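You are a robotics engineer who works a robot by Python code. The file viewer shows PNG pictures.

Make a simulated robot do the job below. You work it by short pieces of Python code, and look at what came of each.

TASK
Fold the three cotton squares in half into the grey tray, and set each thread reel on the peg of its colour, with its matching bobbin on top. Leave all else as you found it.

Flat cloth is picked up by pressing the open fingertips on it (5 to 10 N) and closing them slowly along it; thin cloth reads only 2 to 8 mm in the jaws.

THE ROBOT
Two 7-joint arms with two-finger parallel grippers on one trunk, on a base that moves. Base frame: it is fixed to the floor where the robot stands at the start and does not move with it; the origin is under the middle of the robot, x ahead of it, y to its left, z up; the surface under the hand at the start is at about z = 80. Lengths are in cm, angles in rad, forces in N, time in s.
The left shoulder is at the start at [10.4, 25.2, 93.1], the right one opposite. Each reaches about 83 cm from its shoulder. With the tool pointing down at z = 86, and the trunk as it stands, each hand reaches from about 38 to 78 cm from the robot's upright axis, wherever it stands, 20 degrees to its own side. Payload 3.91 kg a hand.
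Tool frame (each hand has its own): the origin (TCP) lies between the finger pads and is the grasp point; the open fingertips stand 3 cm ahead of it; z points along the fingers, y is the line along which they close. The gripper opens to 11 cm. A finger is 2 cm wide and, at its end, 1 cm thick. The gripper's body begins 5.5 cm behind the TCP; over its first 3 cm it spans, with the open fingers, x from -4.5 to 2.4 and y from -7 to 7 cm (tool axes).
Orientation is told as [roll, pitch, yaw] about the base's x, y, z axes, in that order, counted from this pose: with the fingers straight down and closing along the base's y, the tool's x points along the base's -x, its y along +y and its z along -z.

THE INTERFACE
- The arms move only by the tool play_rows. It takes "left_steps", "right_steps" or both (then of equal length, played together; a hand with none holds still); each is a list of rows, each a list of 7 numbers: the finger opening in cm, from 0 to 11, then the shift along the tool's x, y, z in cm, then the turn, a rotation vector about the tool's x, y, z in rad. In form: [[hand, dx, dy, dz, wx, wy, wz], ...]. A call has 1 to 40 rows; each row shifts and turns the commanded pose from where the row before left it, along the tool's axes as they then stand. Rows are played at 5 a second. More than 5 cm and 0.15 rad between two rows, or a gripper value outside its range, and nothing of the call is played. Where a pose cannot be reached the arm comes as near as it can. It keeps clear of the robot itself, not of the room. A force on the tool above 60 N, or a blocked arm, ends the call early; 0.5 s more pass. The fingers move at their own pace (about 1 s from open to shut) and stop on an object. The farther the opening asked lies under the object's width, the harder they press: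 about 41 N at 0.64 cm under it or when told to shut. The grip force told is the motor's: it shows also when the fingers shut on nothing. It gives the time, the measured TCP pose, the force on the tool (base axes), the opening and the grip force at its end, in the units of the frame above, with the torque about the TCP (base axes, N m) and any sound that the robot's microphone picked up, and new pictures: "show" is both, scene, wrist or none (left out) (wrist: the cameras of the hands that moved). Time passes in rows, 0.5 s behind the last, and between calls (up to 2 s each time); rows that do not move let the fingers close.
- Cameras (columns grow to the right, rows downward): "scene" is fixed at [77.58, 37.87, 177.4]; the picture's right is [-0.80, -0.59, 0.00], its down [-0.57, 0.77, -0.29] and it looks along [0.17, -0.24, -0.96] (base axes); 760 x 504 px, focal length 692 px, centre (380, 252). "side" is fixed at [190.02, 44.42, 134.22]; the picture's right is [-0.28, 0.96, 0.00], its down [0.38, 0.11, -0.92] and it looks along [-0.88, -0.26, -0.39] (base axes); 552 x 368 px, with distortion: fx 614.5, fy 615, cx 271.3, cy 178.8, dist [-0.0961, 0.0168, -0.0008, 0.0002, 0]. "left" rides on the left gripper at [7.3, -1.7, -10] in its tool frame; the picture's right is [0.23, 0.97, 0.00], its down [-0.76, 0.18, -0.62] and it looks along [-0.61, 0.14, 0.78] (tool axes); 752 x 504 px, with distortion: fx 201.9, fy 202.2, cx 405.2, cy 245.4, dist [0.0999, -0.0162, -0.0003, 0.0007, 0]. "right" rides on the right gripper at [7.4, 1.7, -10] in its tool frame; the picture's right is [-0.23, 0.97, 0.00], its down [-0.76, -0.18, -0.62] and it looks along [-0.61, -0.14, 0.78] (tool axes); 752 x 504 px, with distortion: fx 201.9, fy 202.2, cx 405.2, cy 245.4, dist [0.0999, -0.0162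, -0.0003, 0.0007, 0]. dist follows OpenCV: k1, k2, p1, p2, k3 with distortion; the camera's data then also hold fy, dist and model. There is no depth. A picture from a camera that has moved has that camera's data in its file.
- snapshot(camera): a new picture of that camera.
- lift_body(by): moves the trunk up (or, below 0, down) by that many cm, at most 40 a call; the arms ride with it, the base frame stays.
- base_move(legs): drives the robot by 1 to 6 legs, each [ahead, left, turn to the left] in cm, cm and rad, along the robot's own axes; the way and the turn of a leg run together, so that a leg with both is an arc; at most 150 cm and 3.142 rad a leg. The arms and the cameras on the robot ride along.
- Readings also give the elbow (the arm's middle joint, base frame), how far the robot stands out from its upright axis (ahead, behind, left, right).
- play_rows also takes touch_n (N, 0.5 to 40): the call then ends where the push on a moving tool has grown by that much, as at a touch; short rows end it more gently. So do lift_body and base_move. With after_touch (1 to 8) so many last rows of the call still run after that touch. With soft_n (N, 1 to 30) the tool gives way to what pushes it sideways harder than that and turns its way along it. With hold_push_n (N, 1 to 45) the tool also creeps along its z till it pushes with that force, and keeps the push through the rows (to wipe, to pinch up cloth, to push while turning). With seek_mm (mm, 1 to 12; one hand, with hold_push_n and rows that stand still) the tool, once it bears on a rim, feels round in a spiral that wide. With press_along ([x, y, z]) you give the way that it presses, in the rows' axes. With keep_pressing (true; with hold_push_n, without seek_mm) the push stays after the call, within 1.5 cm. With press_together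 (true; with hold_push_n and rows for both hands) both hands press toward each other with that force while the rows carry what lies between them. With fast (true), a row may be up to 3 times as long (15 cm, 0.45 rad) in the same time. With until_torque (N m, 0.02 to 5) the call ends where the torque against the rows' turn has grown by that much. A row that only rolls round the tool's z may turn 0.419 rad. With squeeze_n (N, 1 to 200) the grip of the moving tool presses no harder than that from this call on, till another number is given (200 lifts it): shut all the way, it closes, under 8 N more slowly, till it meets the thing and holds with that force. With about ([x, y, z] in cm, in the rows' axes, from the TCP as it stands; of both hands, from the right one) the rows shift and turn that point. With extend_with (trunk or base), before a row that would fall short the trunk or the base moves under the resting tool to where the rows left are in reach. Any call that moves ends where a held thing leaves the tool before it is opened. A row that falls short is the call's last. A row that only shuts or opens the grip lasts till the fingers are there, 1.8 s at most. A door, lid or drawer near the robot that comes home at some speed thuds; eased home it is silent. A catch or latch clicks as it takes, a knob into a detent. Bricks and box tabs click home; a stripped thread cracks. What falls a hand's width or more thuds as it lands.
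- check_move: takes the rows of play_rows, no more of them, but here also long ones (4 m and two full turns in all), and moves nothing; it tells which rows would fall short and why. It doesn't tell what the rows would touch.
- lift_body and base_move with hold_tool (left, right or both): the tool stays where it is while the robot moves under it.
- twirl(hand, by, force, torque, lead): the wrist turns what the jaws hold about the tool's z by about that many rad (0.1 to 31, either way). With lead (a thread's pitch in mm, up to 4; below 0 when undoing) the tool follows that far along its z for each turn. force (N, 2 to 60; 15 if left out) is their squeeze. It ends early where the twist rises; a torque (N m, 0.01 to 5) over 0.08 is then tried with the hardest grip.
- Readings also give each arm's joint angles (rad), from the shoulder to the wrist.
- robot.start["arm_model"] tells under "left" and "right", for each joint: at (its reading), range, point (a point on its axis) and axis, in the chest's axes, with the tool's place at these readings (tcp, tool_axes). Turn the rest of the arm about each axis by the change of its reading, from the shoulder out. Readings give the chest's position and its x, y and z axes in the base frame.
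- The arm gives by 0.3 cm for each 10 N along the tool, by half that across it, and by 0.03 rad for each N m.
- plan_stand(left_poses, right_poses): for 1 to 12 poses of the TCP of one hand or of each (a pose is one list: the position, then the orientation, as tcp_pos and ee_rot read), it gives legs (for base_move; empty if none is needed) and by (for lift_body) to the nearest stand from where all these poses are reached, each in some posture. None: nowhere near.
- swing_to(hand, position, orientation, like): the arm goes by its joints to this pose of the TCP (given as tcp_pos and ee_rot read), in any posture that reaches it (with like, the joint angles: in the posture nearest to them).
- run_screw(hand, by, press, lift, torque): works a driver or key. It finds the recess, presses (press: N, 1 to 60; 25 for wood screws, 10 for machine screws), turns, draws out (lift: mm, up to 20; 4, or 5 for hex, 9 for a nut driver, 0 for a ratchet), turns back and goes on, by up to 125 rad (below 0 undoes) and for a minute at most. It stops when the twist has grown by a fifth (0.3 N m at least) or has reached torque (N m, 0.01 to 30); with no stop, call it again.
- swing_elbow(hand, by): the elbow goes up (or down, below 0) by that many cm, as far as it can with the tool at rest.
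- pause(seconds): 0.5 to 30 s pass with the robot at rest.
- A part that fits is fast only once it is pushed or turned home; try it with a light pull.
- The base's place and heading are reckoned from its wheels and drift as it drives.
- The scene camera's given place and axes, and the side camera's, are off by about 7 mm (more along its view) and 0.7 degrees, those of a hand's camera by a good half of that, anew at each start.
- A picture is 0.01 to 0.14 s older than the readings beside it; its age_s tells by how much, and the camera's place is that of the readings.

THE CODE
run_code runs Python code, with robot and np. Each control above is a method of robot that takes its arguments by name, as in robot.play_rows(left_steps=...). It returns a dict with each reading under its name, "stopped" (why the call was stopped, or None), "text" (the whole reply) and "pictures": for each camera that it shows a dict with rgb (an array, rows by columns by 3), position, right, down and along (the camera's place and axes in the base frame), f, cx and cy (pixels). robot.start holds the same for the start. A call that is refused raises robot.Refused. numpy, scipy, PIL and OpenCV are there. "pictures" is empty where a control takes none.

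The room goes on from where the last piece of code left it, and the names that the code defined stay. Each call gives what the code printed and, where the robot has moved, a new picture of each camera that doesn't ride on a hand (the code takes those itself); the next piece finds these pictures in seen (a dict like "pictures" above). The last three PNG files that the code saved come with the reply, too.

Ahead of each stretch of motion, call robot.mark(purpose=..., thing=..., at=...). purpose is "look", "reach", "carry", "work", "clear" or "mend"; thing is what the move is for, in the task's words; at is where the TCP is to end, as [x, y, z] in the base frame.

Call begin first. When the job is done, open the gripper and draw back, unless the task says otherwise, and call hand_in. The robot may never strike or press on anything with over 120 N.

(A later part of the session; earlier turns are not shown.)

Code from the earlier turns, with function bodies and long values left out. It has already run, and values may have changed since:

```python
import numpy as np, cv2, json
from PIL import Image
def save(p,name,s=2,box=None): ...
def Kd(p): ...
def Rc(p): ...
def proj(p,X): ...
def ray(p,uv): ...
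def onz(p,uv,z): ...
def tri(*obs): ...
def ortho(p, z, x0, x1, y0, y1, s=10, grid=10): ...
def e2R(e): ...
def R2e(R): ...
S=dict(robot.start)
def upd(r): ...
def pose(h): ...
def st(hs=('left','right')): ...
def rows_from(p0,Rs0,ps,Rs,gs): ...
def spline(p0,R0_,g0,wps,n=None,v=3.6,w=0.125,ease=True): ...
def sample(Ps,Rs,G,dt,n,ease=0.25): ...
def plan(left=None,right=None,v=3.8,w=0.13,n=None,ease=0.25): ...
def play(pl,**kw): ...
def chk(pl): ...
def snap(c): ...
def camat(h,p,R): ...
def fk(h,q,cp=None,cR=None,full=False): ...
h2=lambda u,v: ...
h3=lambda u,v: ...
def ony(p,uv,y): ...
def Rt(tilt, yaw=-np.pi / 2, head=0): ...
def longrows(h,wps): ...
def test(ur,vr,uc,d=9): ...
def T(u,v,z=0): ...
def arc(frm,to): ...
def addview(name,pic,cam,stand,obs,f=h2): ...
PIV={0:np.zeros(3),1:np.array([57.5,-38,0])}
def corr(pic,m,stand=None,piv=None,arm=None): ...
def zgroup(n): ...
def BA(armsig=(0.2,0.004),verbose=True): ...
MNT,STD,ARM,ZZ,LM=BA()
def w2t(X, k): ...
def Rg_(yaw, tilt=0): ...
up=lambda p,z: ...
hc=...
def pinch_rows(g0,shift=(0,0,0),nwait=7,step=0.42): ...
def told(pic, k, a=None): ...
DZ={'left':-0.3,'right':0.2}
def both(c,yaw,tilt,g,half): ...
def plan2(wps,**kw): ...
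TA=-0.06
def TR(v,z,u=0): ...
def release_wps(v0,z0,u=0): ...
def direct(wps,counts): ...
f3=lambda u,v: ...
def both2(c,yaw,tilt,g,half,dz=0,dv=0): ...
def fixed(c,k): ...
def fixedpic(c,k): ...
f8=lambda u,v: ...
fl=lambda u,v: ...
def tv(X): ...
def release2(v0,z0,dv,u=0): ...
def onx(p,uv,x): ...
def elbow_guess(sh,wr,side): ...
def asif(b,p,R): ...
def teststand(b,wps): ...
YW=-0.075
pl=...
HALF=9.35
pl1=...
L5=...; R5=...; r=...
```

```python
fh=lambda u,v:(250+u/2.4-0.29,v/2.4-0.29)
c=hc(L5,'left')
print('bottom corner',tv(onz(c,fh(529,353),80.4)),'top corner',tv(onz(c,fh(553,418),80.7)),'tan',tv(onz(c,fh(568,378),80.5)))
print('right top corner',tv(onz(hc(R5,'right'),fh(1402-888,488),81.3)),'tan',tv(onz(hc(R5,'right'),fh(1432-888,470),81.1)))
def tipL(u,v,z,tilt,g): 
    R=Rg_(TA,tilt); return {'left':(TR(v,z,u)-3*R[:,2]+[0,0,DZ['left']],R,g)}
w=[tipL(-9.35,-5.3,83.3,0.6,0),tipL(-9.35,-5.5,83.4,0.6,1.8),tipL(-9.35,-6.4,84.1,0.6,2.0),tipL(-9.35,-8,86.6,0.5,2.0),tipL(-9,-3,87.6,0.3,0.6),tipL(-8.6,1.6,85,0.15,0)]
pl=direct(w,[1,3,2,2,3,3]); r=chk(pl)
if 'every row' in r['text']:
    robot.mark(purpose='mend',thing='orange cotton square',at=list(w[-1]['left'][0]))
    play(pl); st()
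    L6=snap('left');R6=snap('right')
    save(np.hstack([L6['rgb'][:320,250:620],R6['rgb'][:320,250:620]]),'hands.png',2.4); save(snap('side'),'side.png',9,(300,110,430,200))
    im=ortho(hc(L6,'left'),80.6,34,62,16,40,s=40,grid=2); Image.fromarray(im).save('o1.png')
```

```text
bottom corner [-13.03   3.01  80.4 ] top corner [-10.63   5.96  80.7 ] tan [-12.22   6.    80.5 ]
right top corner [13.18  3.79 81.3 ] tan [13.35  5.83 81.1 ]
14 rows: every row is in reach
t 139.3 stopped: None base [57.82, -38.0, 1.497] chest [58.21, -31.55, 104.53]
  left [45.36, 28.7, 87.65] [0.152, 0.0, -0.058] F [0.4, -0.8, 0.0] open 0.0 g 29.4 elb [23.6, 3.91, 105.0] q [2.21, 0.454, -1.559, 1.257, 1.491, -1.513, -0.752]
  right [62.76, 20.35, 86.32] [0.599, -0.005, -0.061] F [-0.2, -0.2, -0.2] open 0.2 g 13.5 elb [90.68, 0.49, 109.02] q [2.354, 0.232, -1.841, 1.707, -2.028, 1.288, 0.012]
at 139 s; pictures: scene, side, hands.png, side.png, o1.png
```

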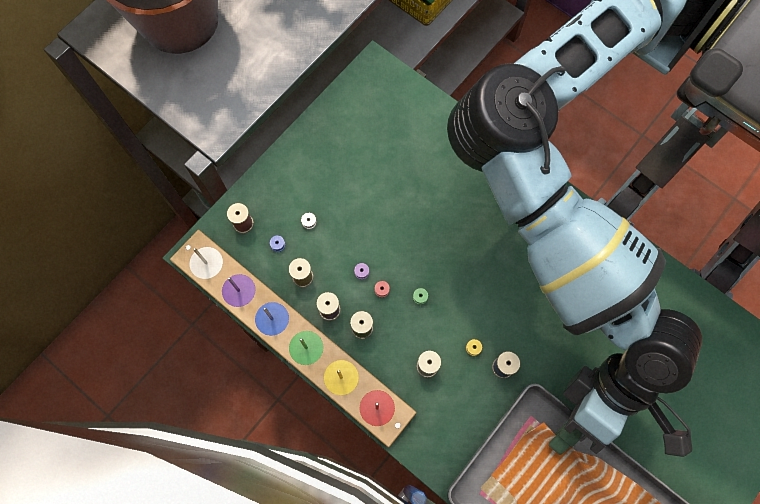

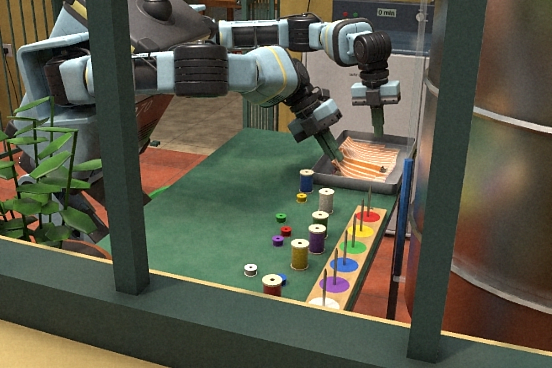

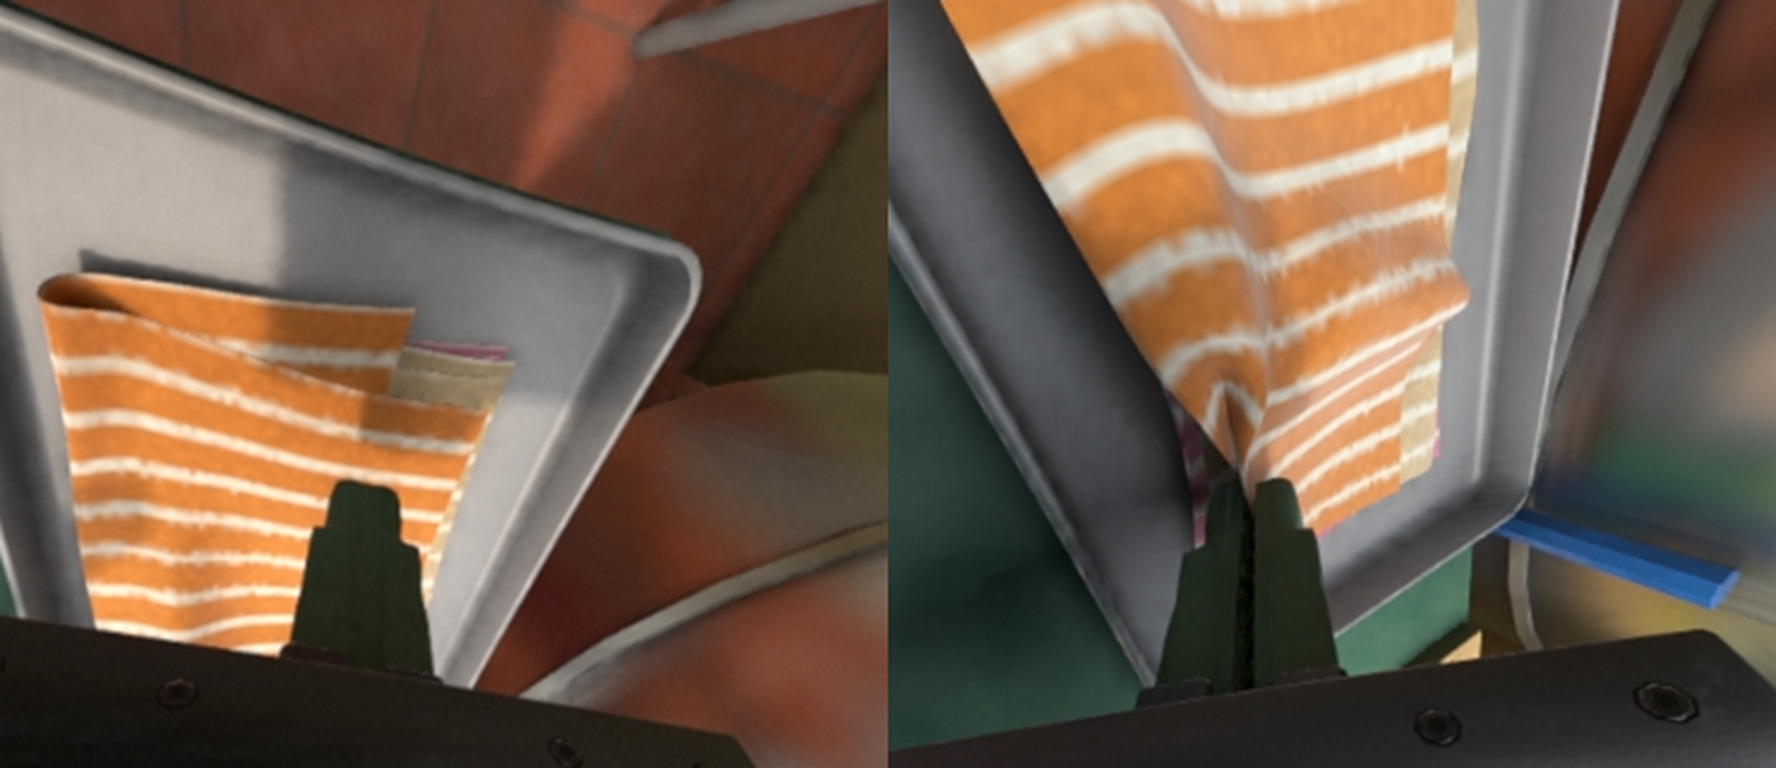

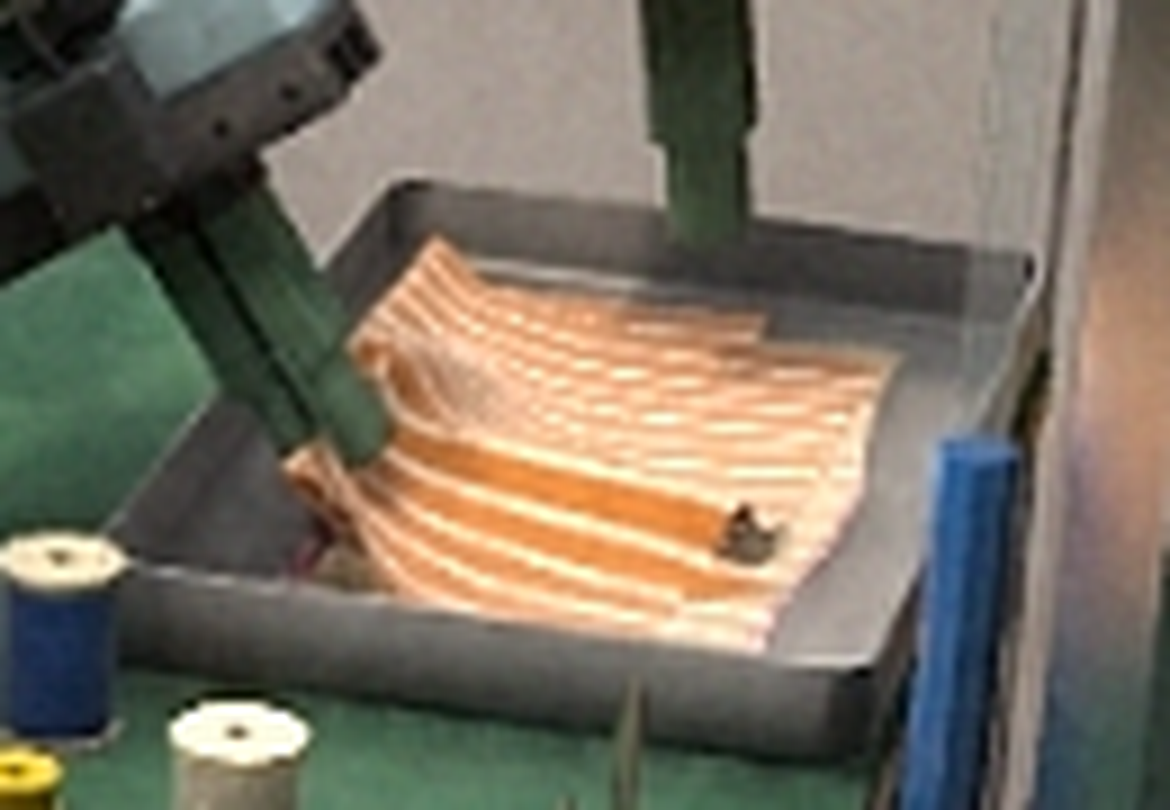

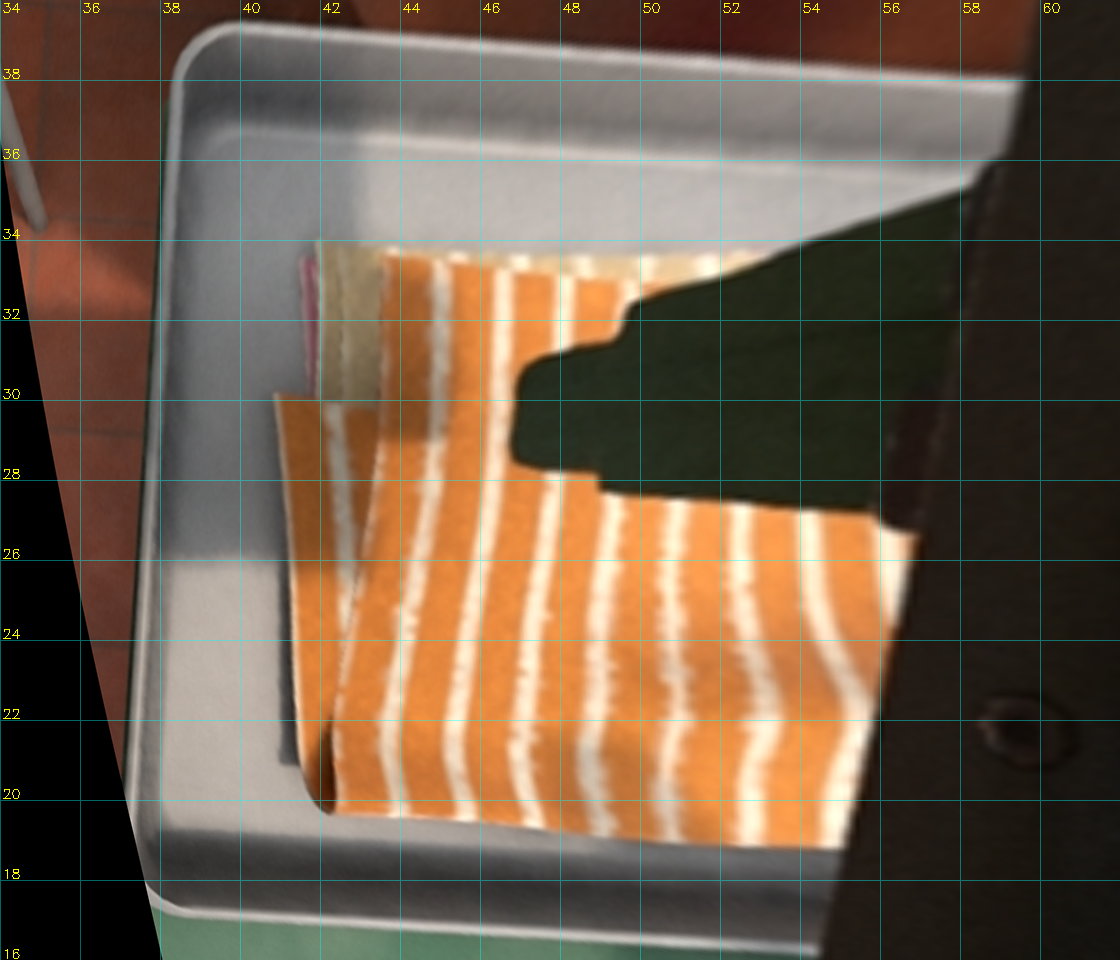

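```python
robot.mark(purpose='mend',thing='orange cotton square',at=[43.1,25.9,83.6])
R=Rg_(TA,0.04)
play(direct([{'left':(np.array([45.7,29.2,84.3]),R,0)}],[3]))
q,Q=pose('left'); d=Q.T@np.array([-2.0,-2.5,0])/6
r=play(dict(left_steps=[[0]*7]*2+[[0,d[0],d[1],0,0,0,0]]*6),hold_push_n=2.5); st()
L6=snap('left');R6=snap('right')
save(np.hstack([L6['rgb'][:320,250:620],R6['rgb'][:320,250:620]]),'hands.png',2.4); save(snap('side'),'side.png',9,(300,110,430,200))
im=ortho(hc(L6,'left'),80.6,34,62,16,40,s=40,grid=2); Image.fromarray(im).save('o1.png')
```

```text
t 142.2 stopped: None base [57.82, -38.0, 1.497] chest [58.22, -31.57, 104.54]
  left [43.69, 26.86, 83.59] [0.042, 0.0, -0.056] F [1.2, 0.1, 2.8] open 0.0 g 29.1 elb [22.5, 3.6, 102.7] q [2.135, 0.487, -1.552, 1.267, 1.515, -1.541, -0.775]
  right [62.78, 20.33, 86.33] [0.599, -0.005, -0.061] F [-0.4, -0.2, -0.2] open 0.2 g 13.6 elb [90.68, 0.49, 109.02] q [2.354, 0.232, -1.841, 1.707, -2.028, 1.286, 0.012]
at 142 s; pictures: scene, side, hands.png, side.png, o1.png
```

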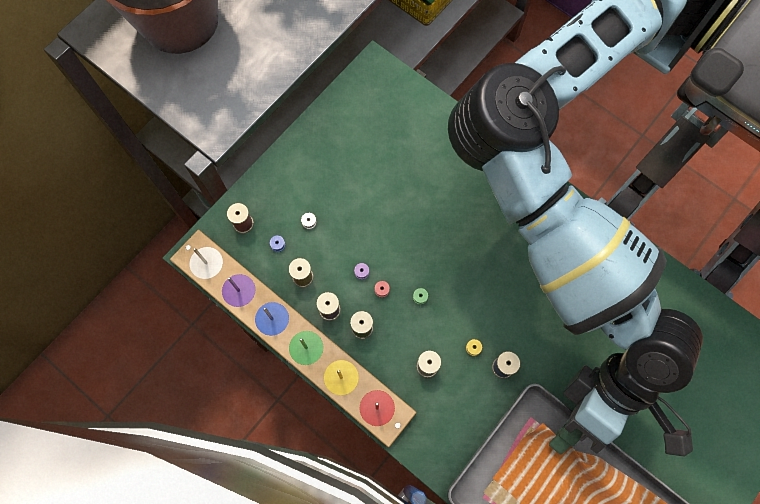

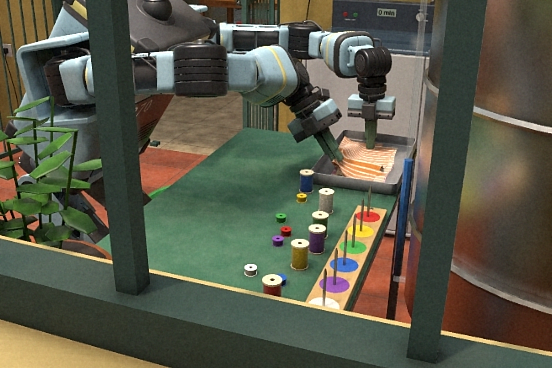

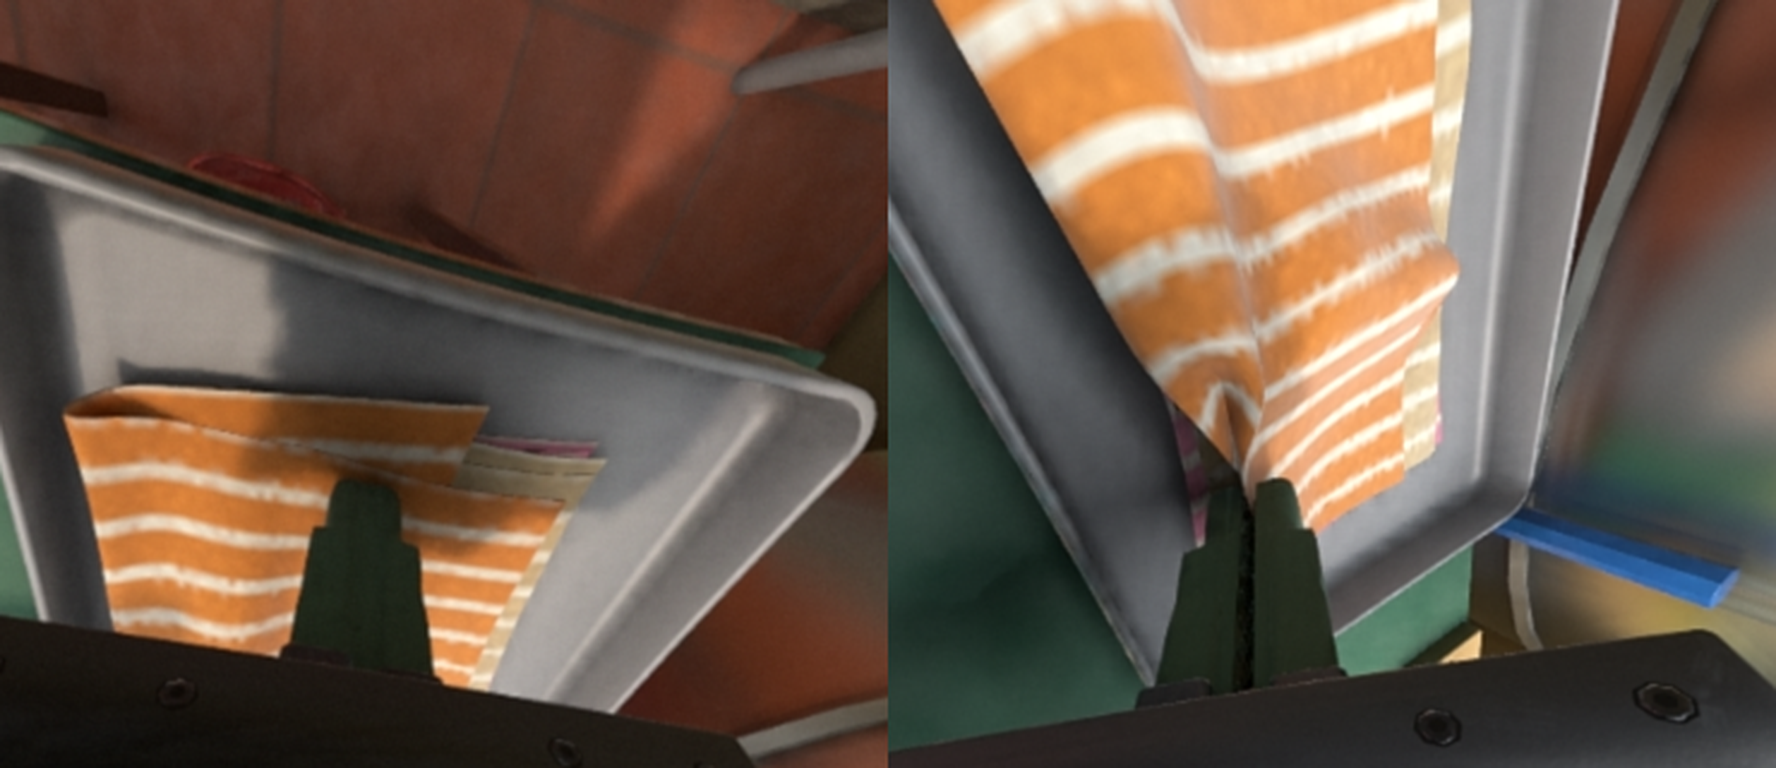

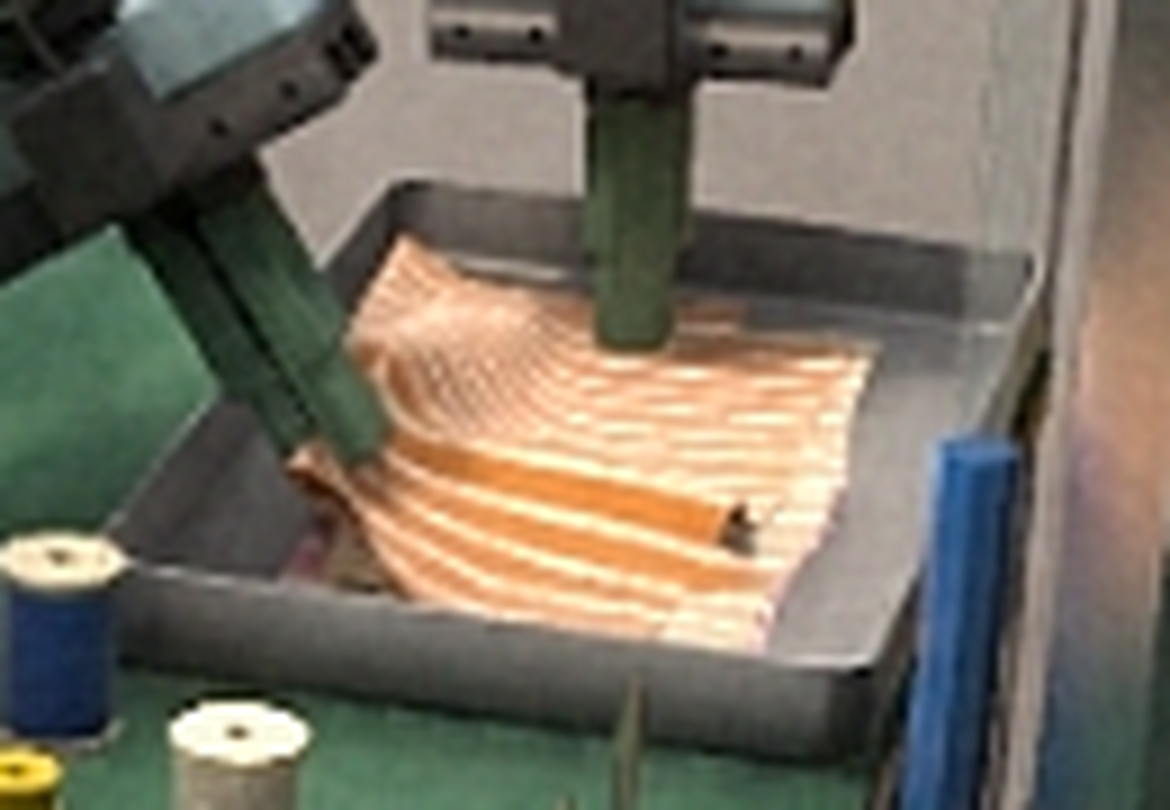

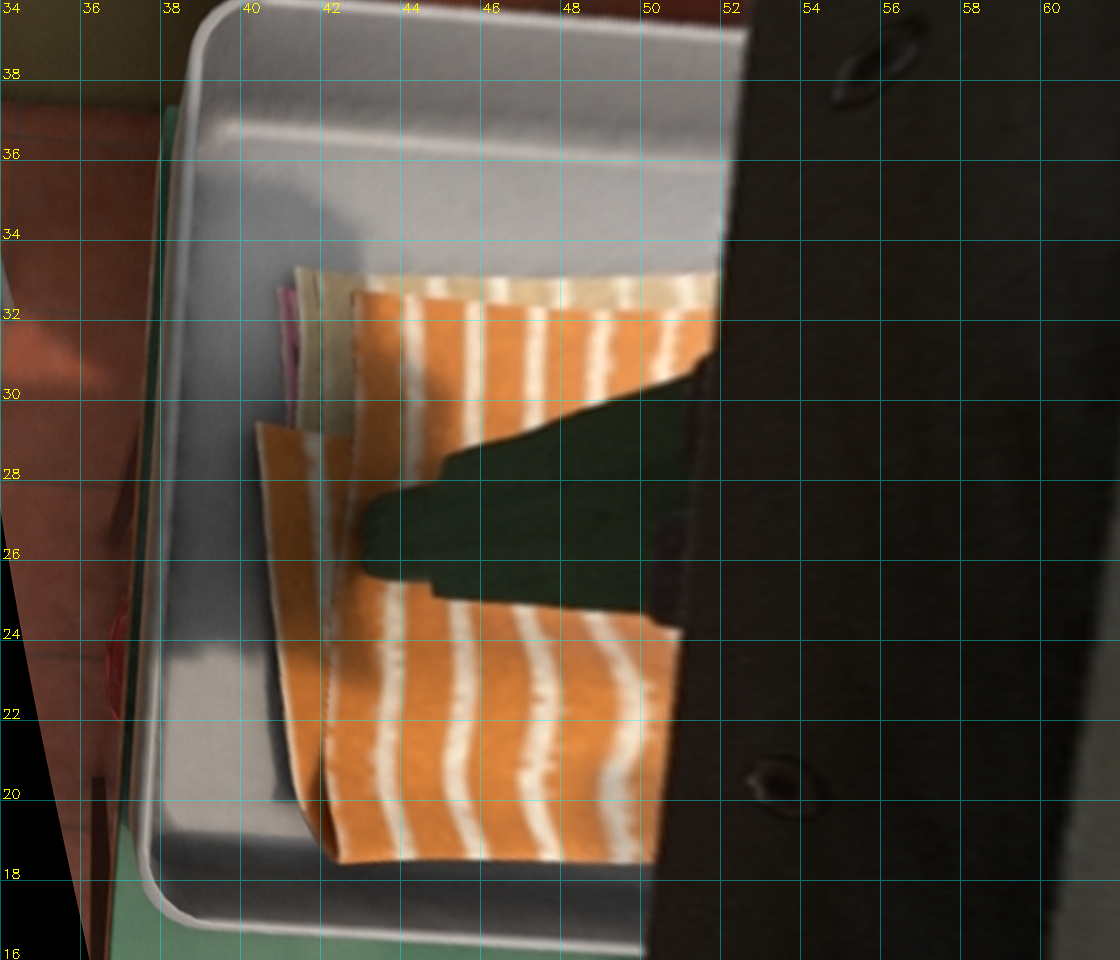

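```python
def tipR(u,v,z,tilt,g,yaw=TA): 
    R=Rg_(yaw,tilt); return {'right':(TR(v,z,u)-3*R[:,2]+[0,0,DZ['right']],R,g)}
q,Q=pose('left')
w=[{**{'left':(q+[0,0,2.5],Q,0.5)},**tipR(9.35,-3.6,85,0.55,0)},{**tipL(-8,-3.5,88.5,0.15,4.5),**tipR(9.35,-0.5,91,0.3,0)}]
pl=direct(w,[3,6]); r=chk(pl)
if 'every row' in r['text']:
    robot.mark(purpose='mend',thing='orange cotton square',at=list(w[-1]['right'][0]))
    play(pl); st()
    L6=snap('left');R6=snap('right')
    save(np.hstack([L6['rgb'][:320,250:620],R6['rgb'][:320,250:620]]),'hands.png',2.4); save(snap('side'),'side.png',9,(300,90,430,200))
    im=ortho(hc(L6,'left'),81.5,34,62,14,38,s=40,grid=2); Image.fromarray(im).save('o1.png')
```

```text
9 rows: every row is in reach
t 144.6 stopped: None base [57.81, -38.01, 1.497] chest [58.22, -31.64, 105.03]
  left [45.62, 23.57, 91.05] [0.149, 0.0, -0.061] F [0.7, -0.3, 0.1] open 4.46 g 0.1 elb [20.6, 2.7, 106.21] q [2.227, 0.548, -1.499, 1.51, 1.501, -1.599, -0.6]
  right [63.24, 25.19, 93.99] [0.299, 0.002, -0.061] F [-0.1, 0.0, -0.1] open 0.2 g 13.5 elb [87.31, 0.61, 111.2] q [2.386, 0.133, -1.677, 1.218, -1.593, 1.433, -0.49]
at 145 s; pictures: scene, side, hands.png, side.png, o1.png
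```

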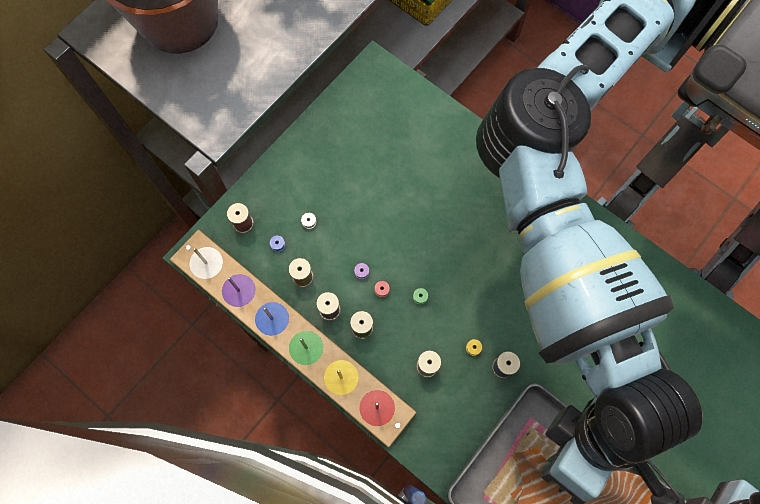

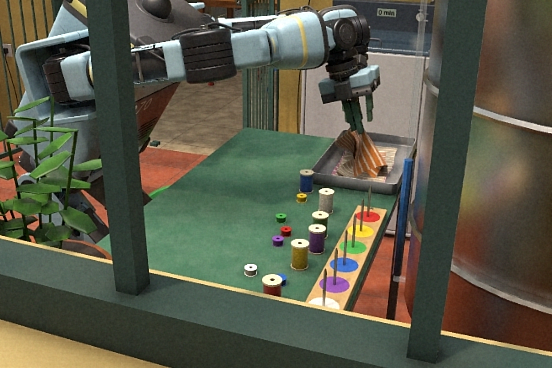

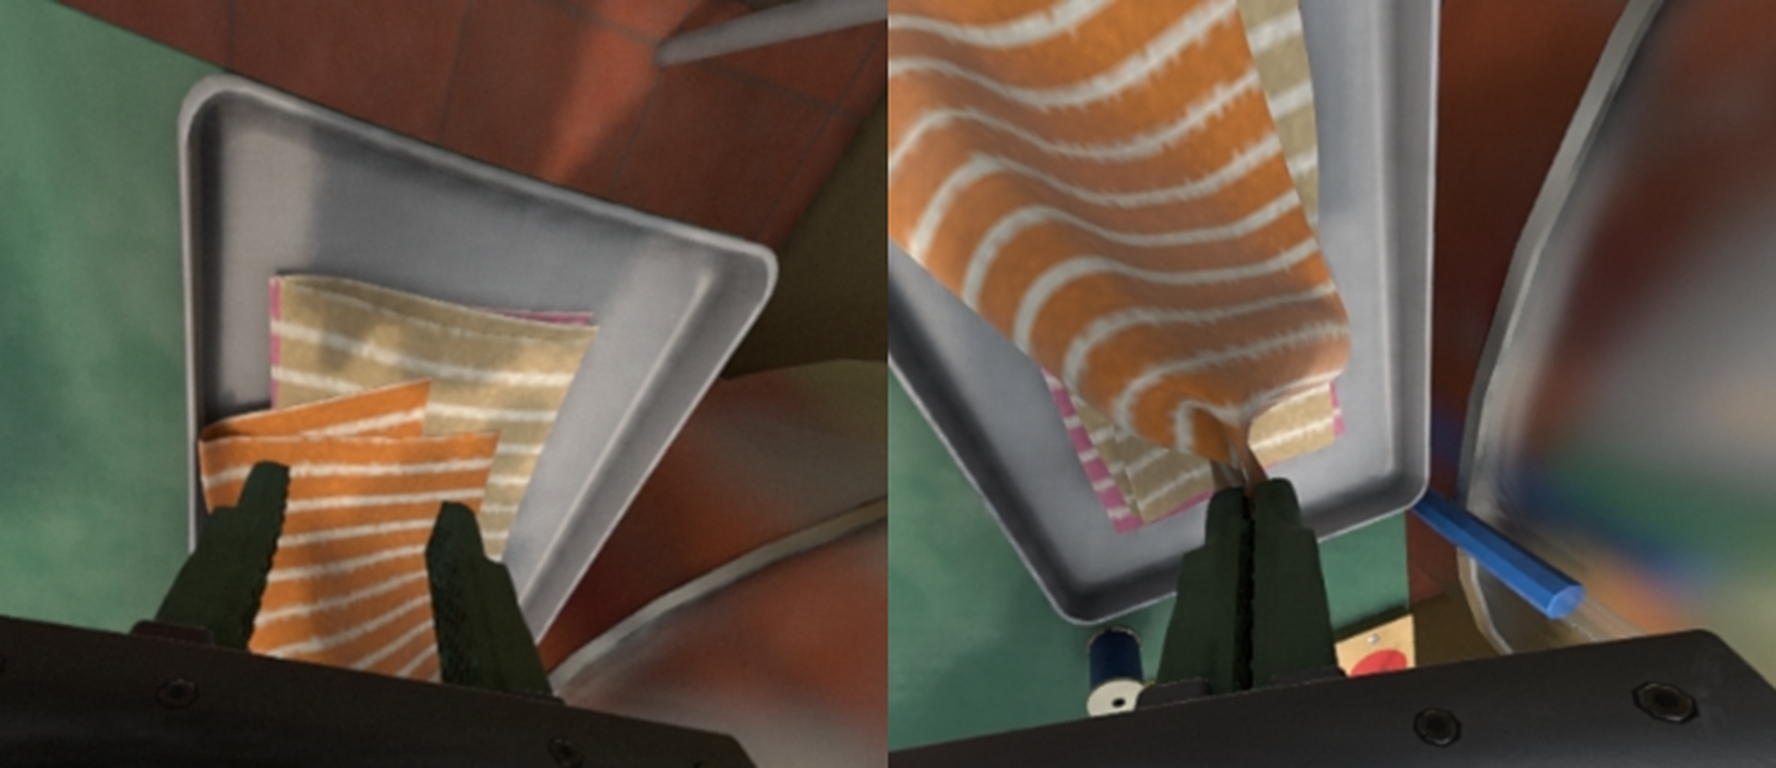

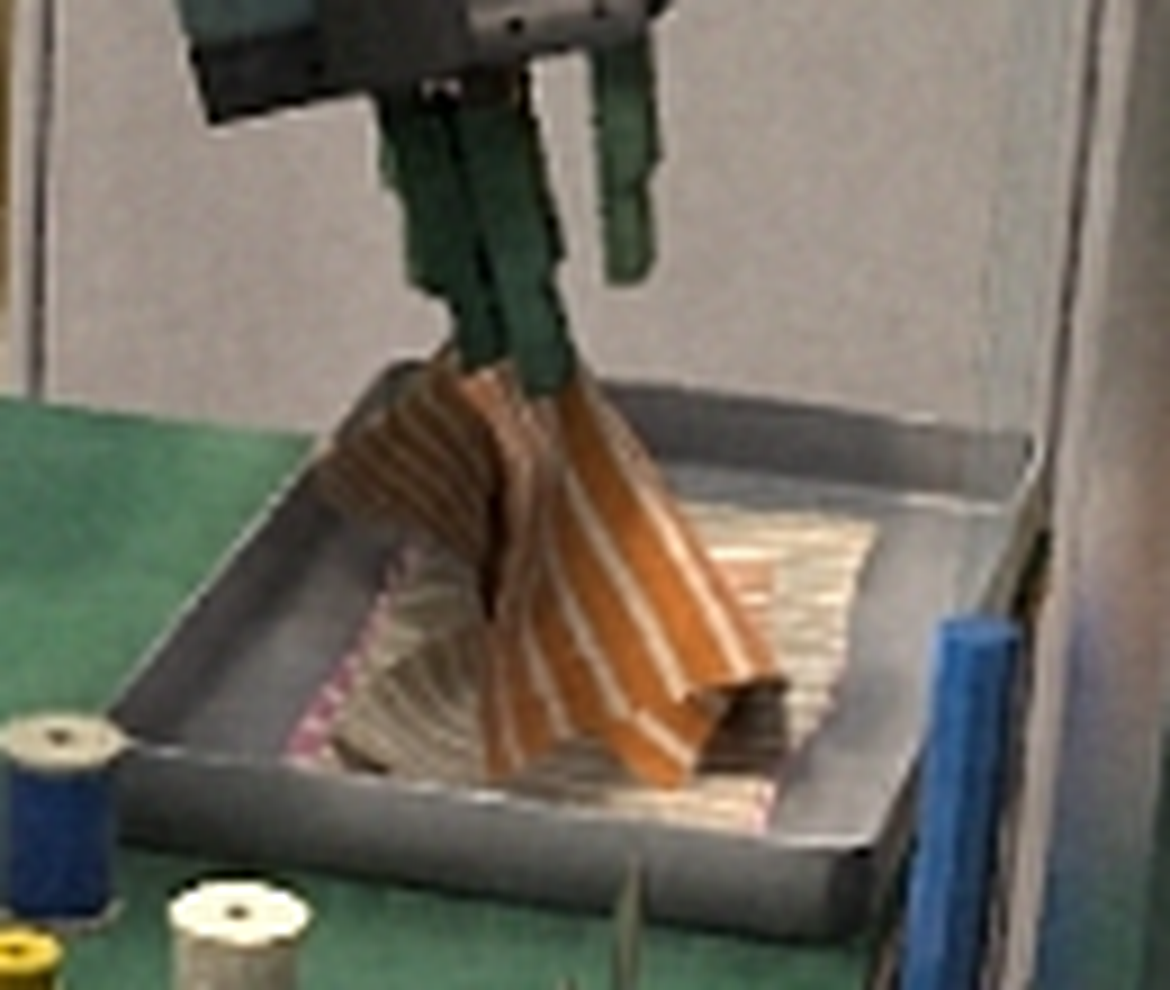

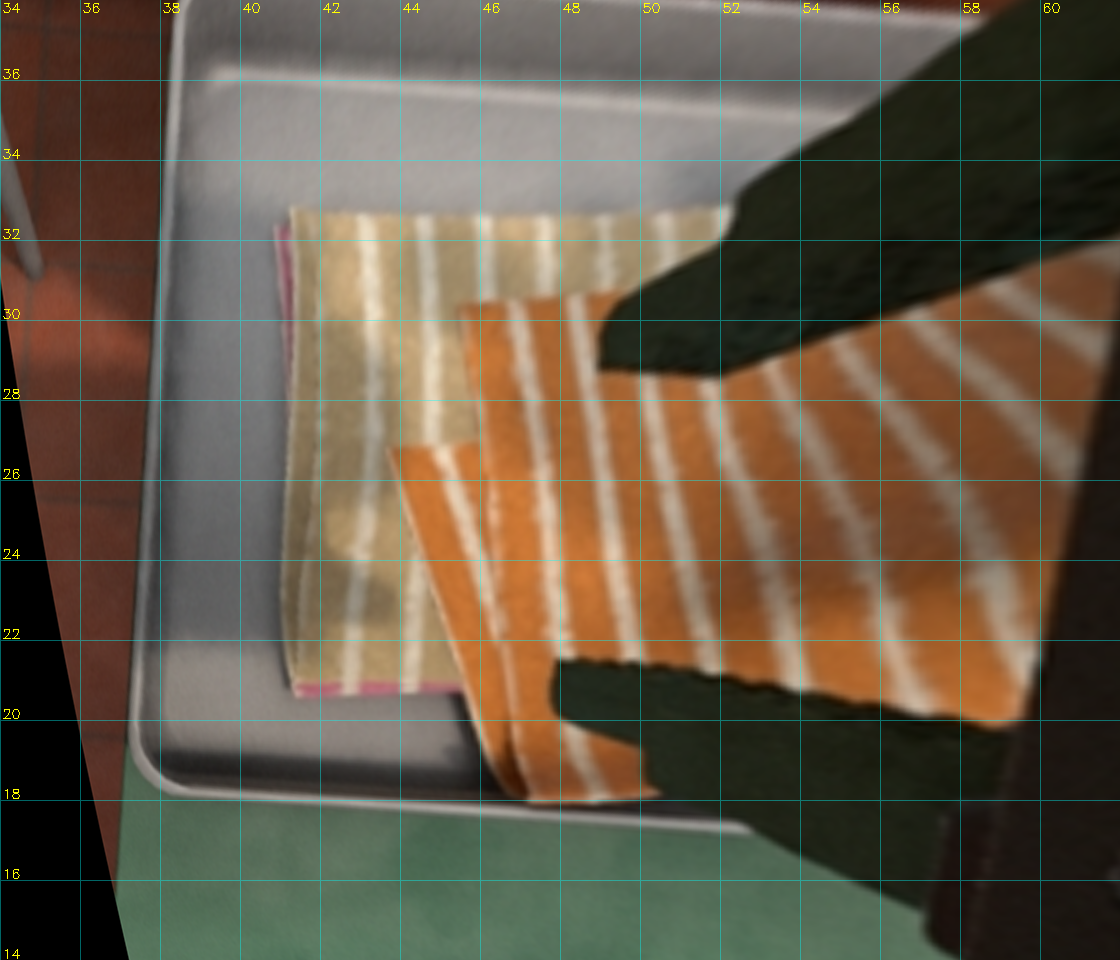

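```python
STD[3]=STD[1]+np.array([0.3,0,0]);PIV[3]=PIV[1]
sd=fixedpic('side',3); sc=fixedpic('scene',3)
f9=lambda u,v:(300+u/9-0.44,90+v/9-0.44)
print(tri((hc(L6,'left'),fh(200,440)),(sd,f9(305,470))))
for z in(82,83,84,85,86): print(z,[np.round(onz(hc(L6,'left'),fh(*p),z),1) for p in((200,440),(207,483),(212,510))],np.round(onz(sd,f9(305,470),z),1))
print([np.round(onz(hc(R6,'right'),fh(1030-888,360),z),1) for z in (87,89,90,91)])
save(R6,'right.png');save(L6,'left.png',5,(280,120,500,290)); save(np.mean([snap('scene')['rgb'] for i in range(3)],0),'scene.png',7,(470,390,720,504))
```

```text
(array([46.76458409, 17.95274125, 82.46042725]), [array([-2.2,  0.1]), array([0.7, 0.2])])
82 [array([46.9, 18.1, 82. ]), array([48.8, 18.2, 82. ]), array([50. , 18.4, 82. ])] [45.4 17.5 82. ]
83 [array([46.5, 18.2, 83. ]), array([48.2, 18.4, 83. ]), array([49.4, 18.5, 83. ])] [48.2 18.  83. ]
84 [array([46. , 18.4, 84. ]), array([47.7, 18.5, 84. ]), array([48.8, 18.6, 84. ])] [51.  18.5 84. ]
85 [array([45.6, 18.5, 85. ]), array([47.1, 18.6, 85. ]), array([48.2, 18.7, 85. ])] [53.7 19.  85. ]
86 [array([45.1, 18.6, 86. ]), array([46.6, 18.8, 86. ]), array([47.6, 18.9, 86. ])] [56.5 19.5 86. ]
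[array([58.2, 21.9, 87. ]), array([57.9, 22.2, 89. ]), array([57.8, 22.4, 90. ]), array([57.7, 22.5, 91. ])]
at 145 s; pictures: right.png, left.png, scene.png
```

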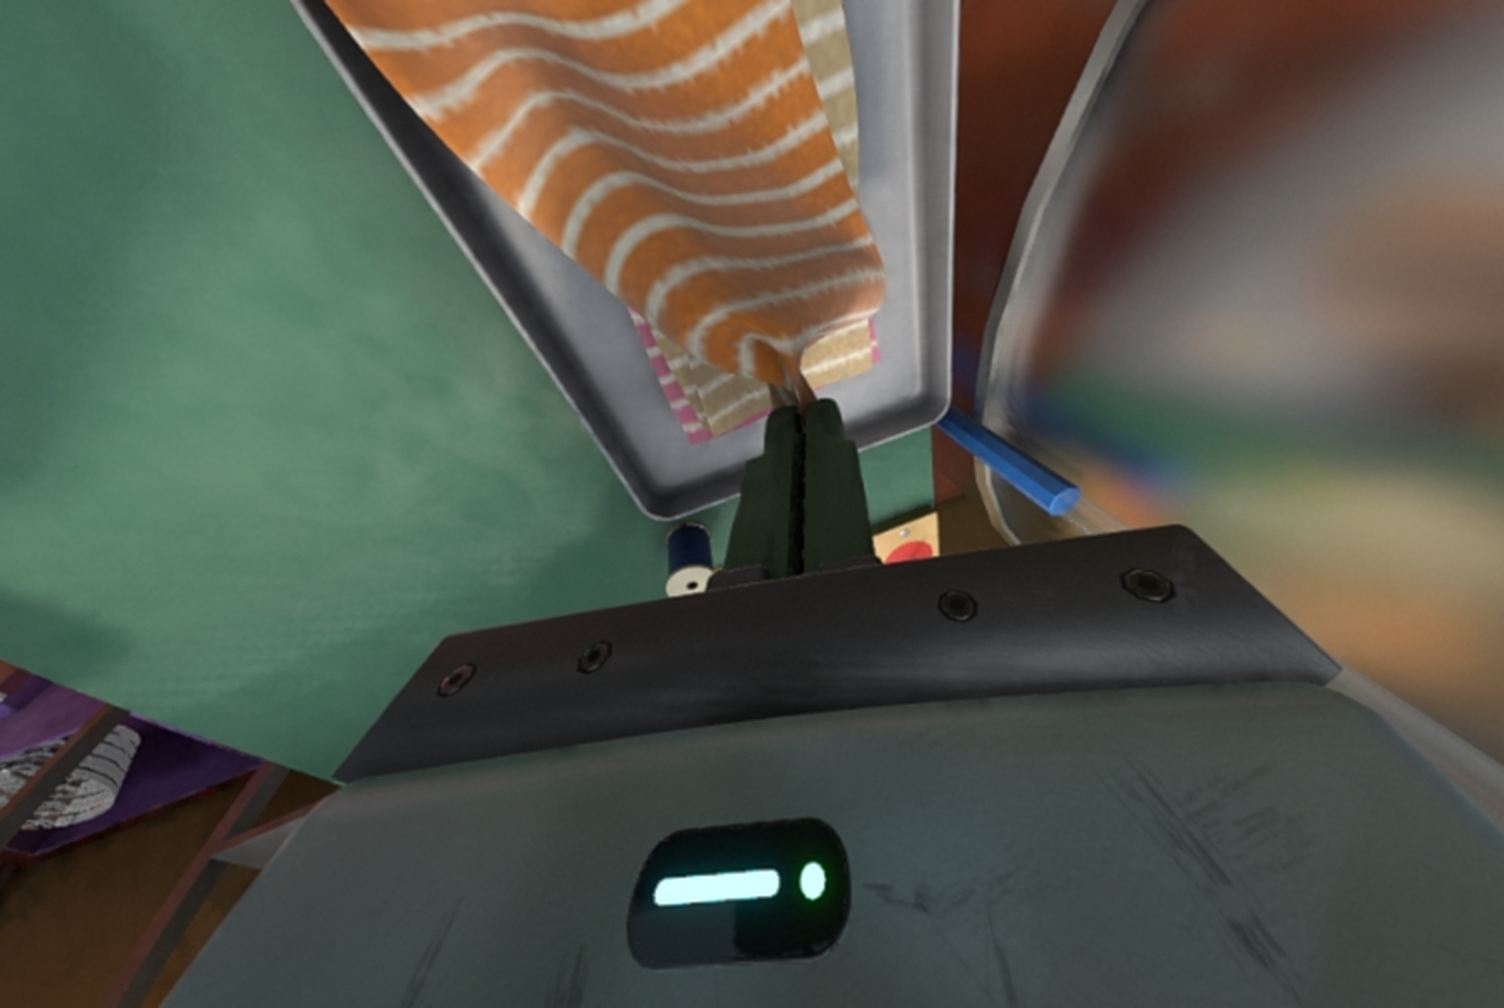

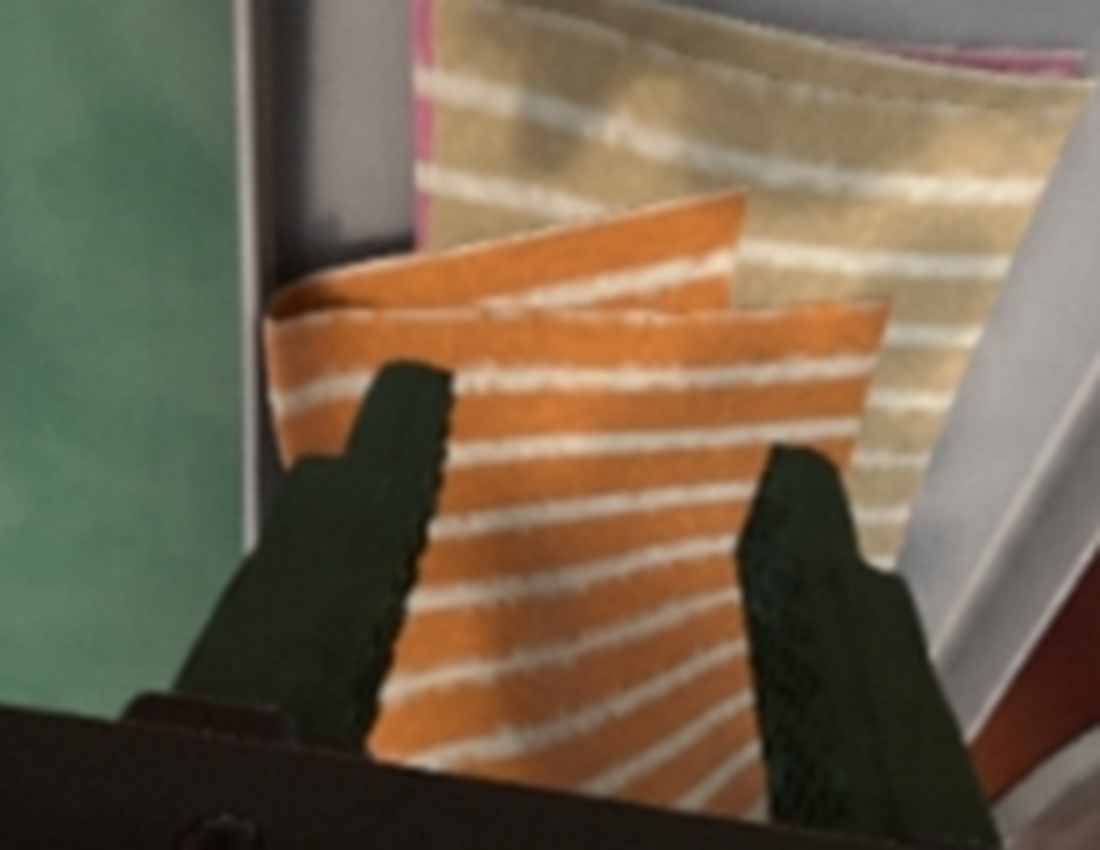

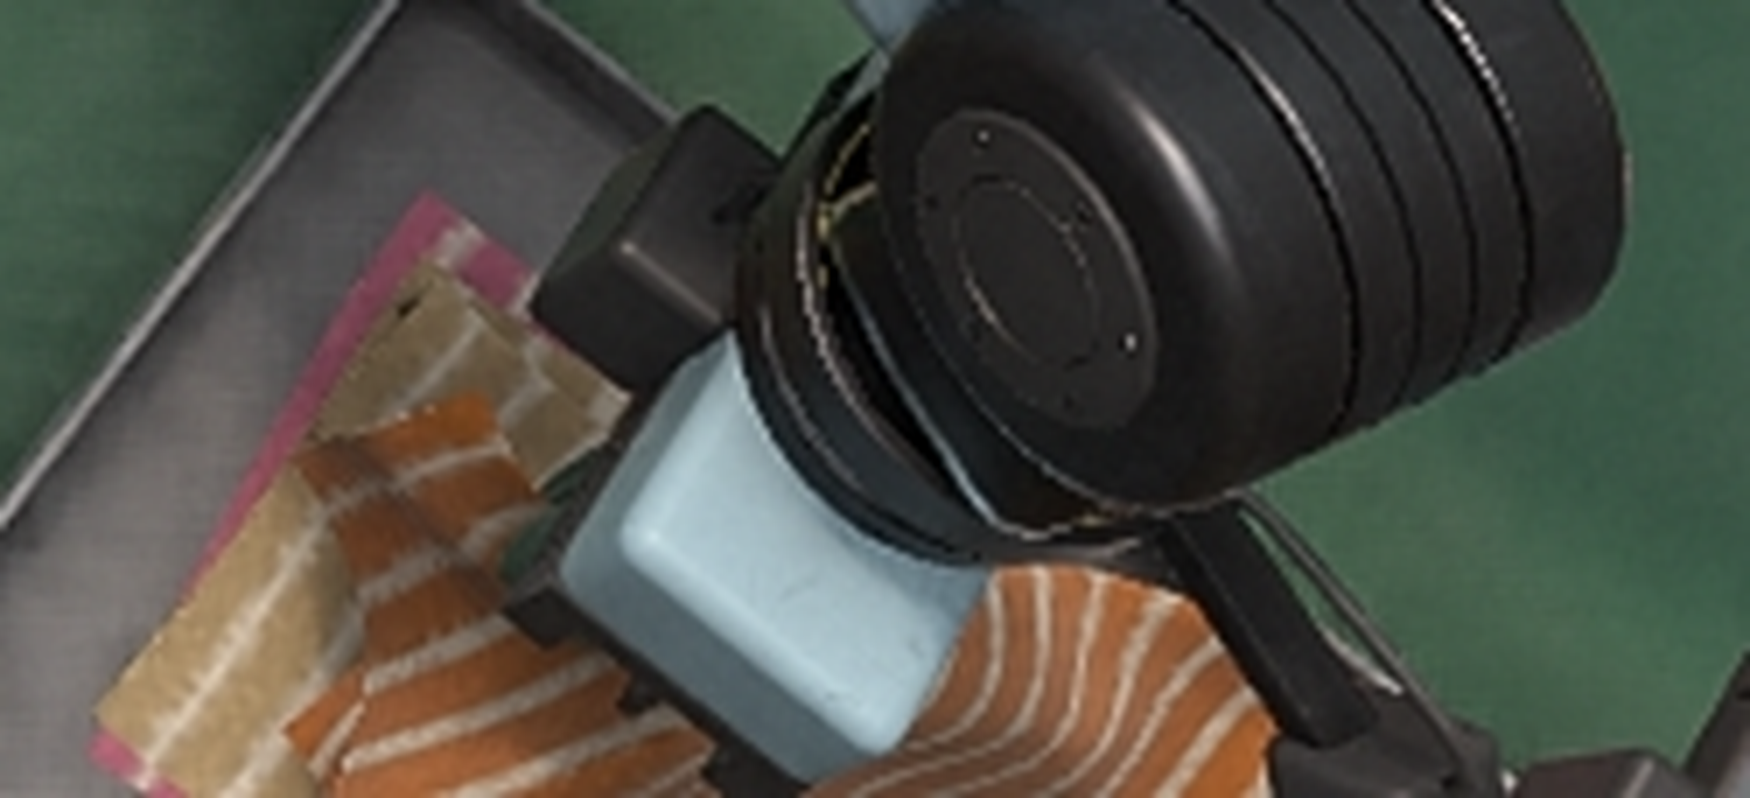

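```python
def tip(h,p,R,g): return {h:(np.array(p,float)-3*R[:,2]+[0,0,DZ[h]],R,g)}
pl=plan(left=[tip('left',[42,20,91],Rg_(TA,0.1),4.5)['left'],tip('left',[38,12,93],Rg_(TA,0.05),4.5)['left'],tip('left',[37,7,93],Rg_(TA,0.0),4.5)['left']],
        right=[tip('right',[61,26,100],Rg_(TA,0.35),0)['right'],tip('right',[59,23,108.5],Rg_(TA,0.4),0)['right'],tip('right',[58,9,108.5],Rg_(TA,0.35),0)['right']],v=2.0)
r=chk(pl)
if 'every row' in r['text']:
    robot.mark(purpose='mend',thing='orange cotton square',at=[58,8,111])
    play(pl); st()
    L6=snap('left');R6=snap('right')
    save(np.hstack([L6['rgb'][:380,200:620],R6['rgb'][:380,200:620]]),'hands.png',2.2); save(snap('side'),'side.png',6,(230,10,430,200))
    save(snap('scene'),'scene.png',5,(470,250,760,504))
```

```text
19 rows: every row is in reach
t 149.2 stopped: None base [57.82, -38.0, 1.497] chest [58.21, -31.48, 104.29]
  left [37.08, 6.99, 95.7] [0.0, 0.004, -0.063] F [0.4, 0.0, 0.1] open 4.46 g 0.1 elb [9.61, -4.69, 107.09] q [2.318, 0.944, -1.375, 2.101, 1.813, -1.799, -0.367]
  right [57.95, 7.98, 111.52] [0.354, -0.001, -0.06] F [-0.1, 0.2, -0.3] open 0.2 g 14.2 elb [87.0, -4.31, 122.01] q [2.754, 0.134, -1.436, 1.573, -1.335, 1.728, -0.11]
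at 151 s; pictures: scene, side, hands.png, side.png, scene.png
```

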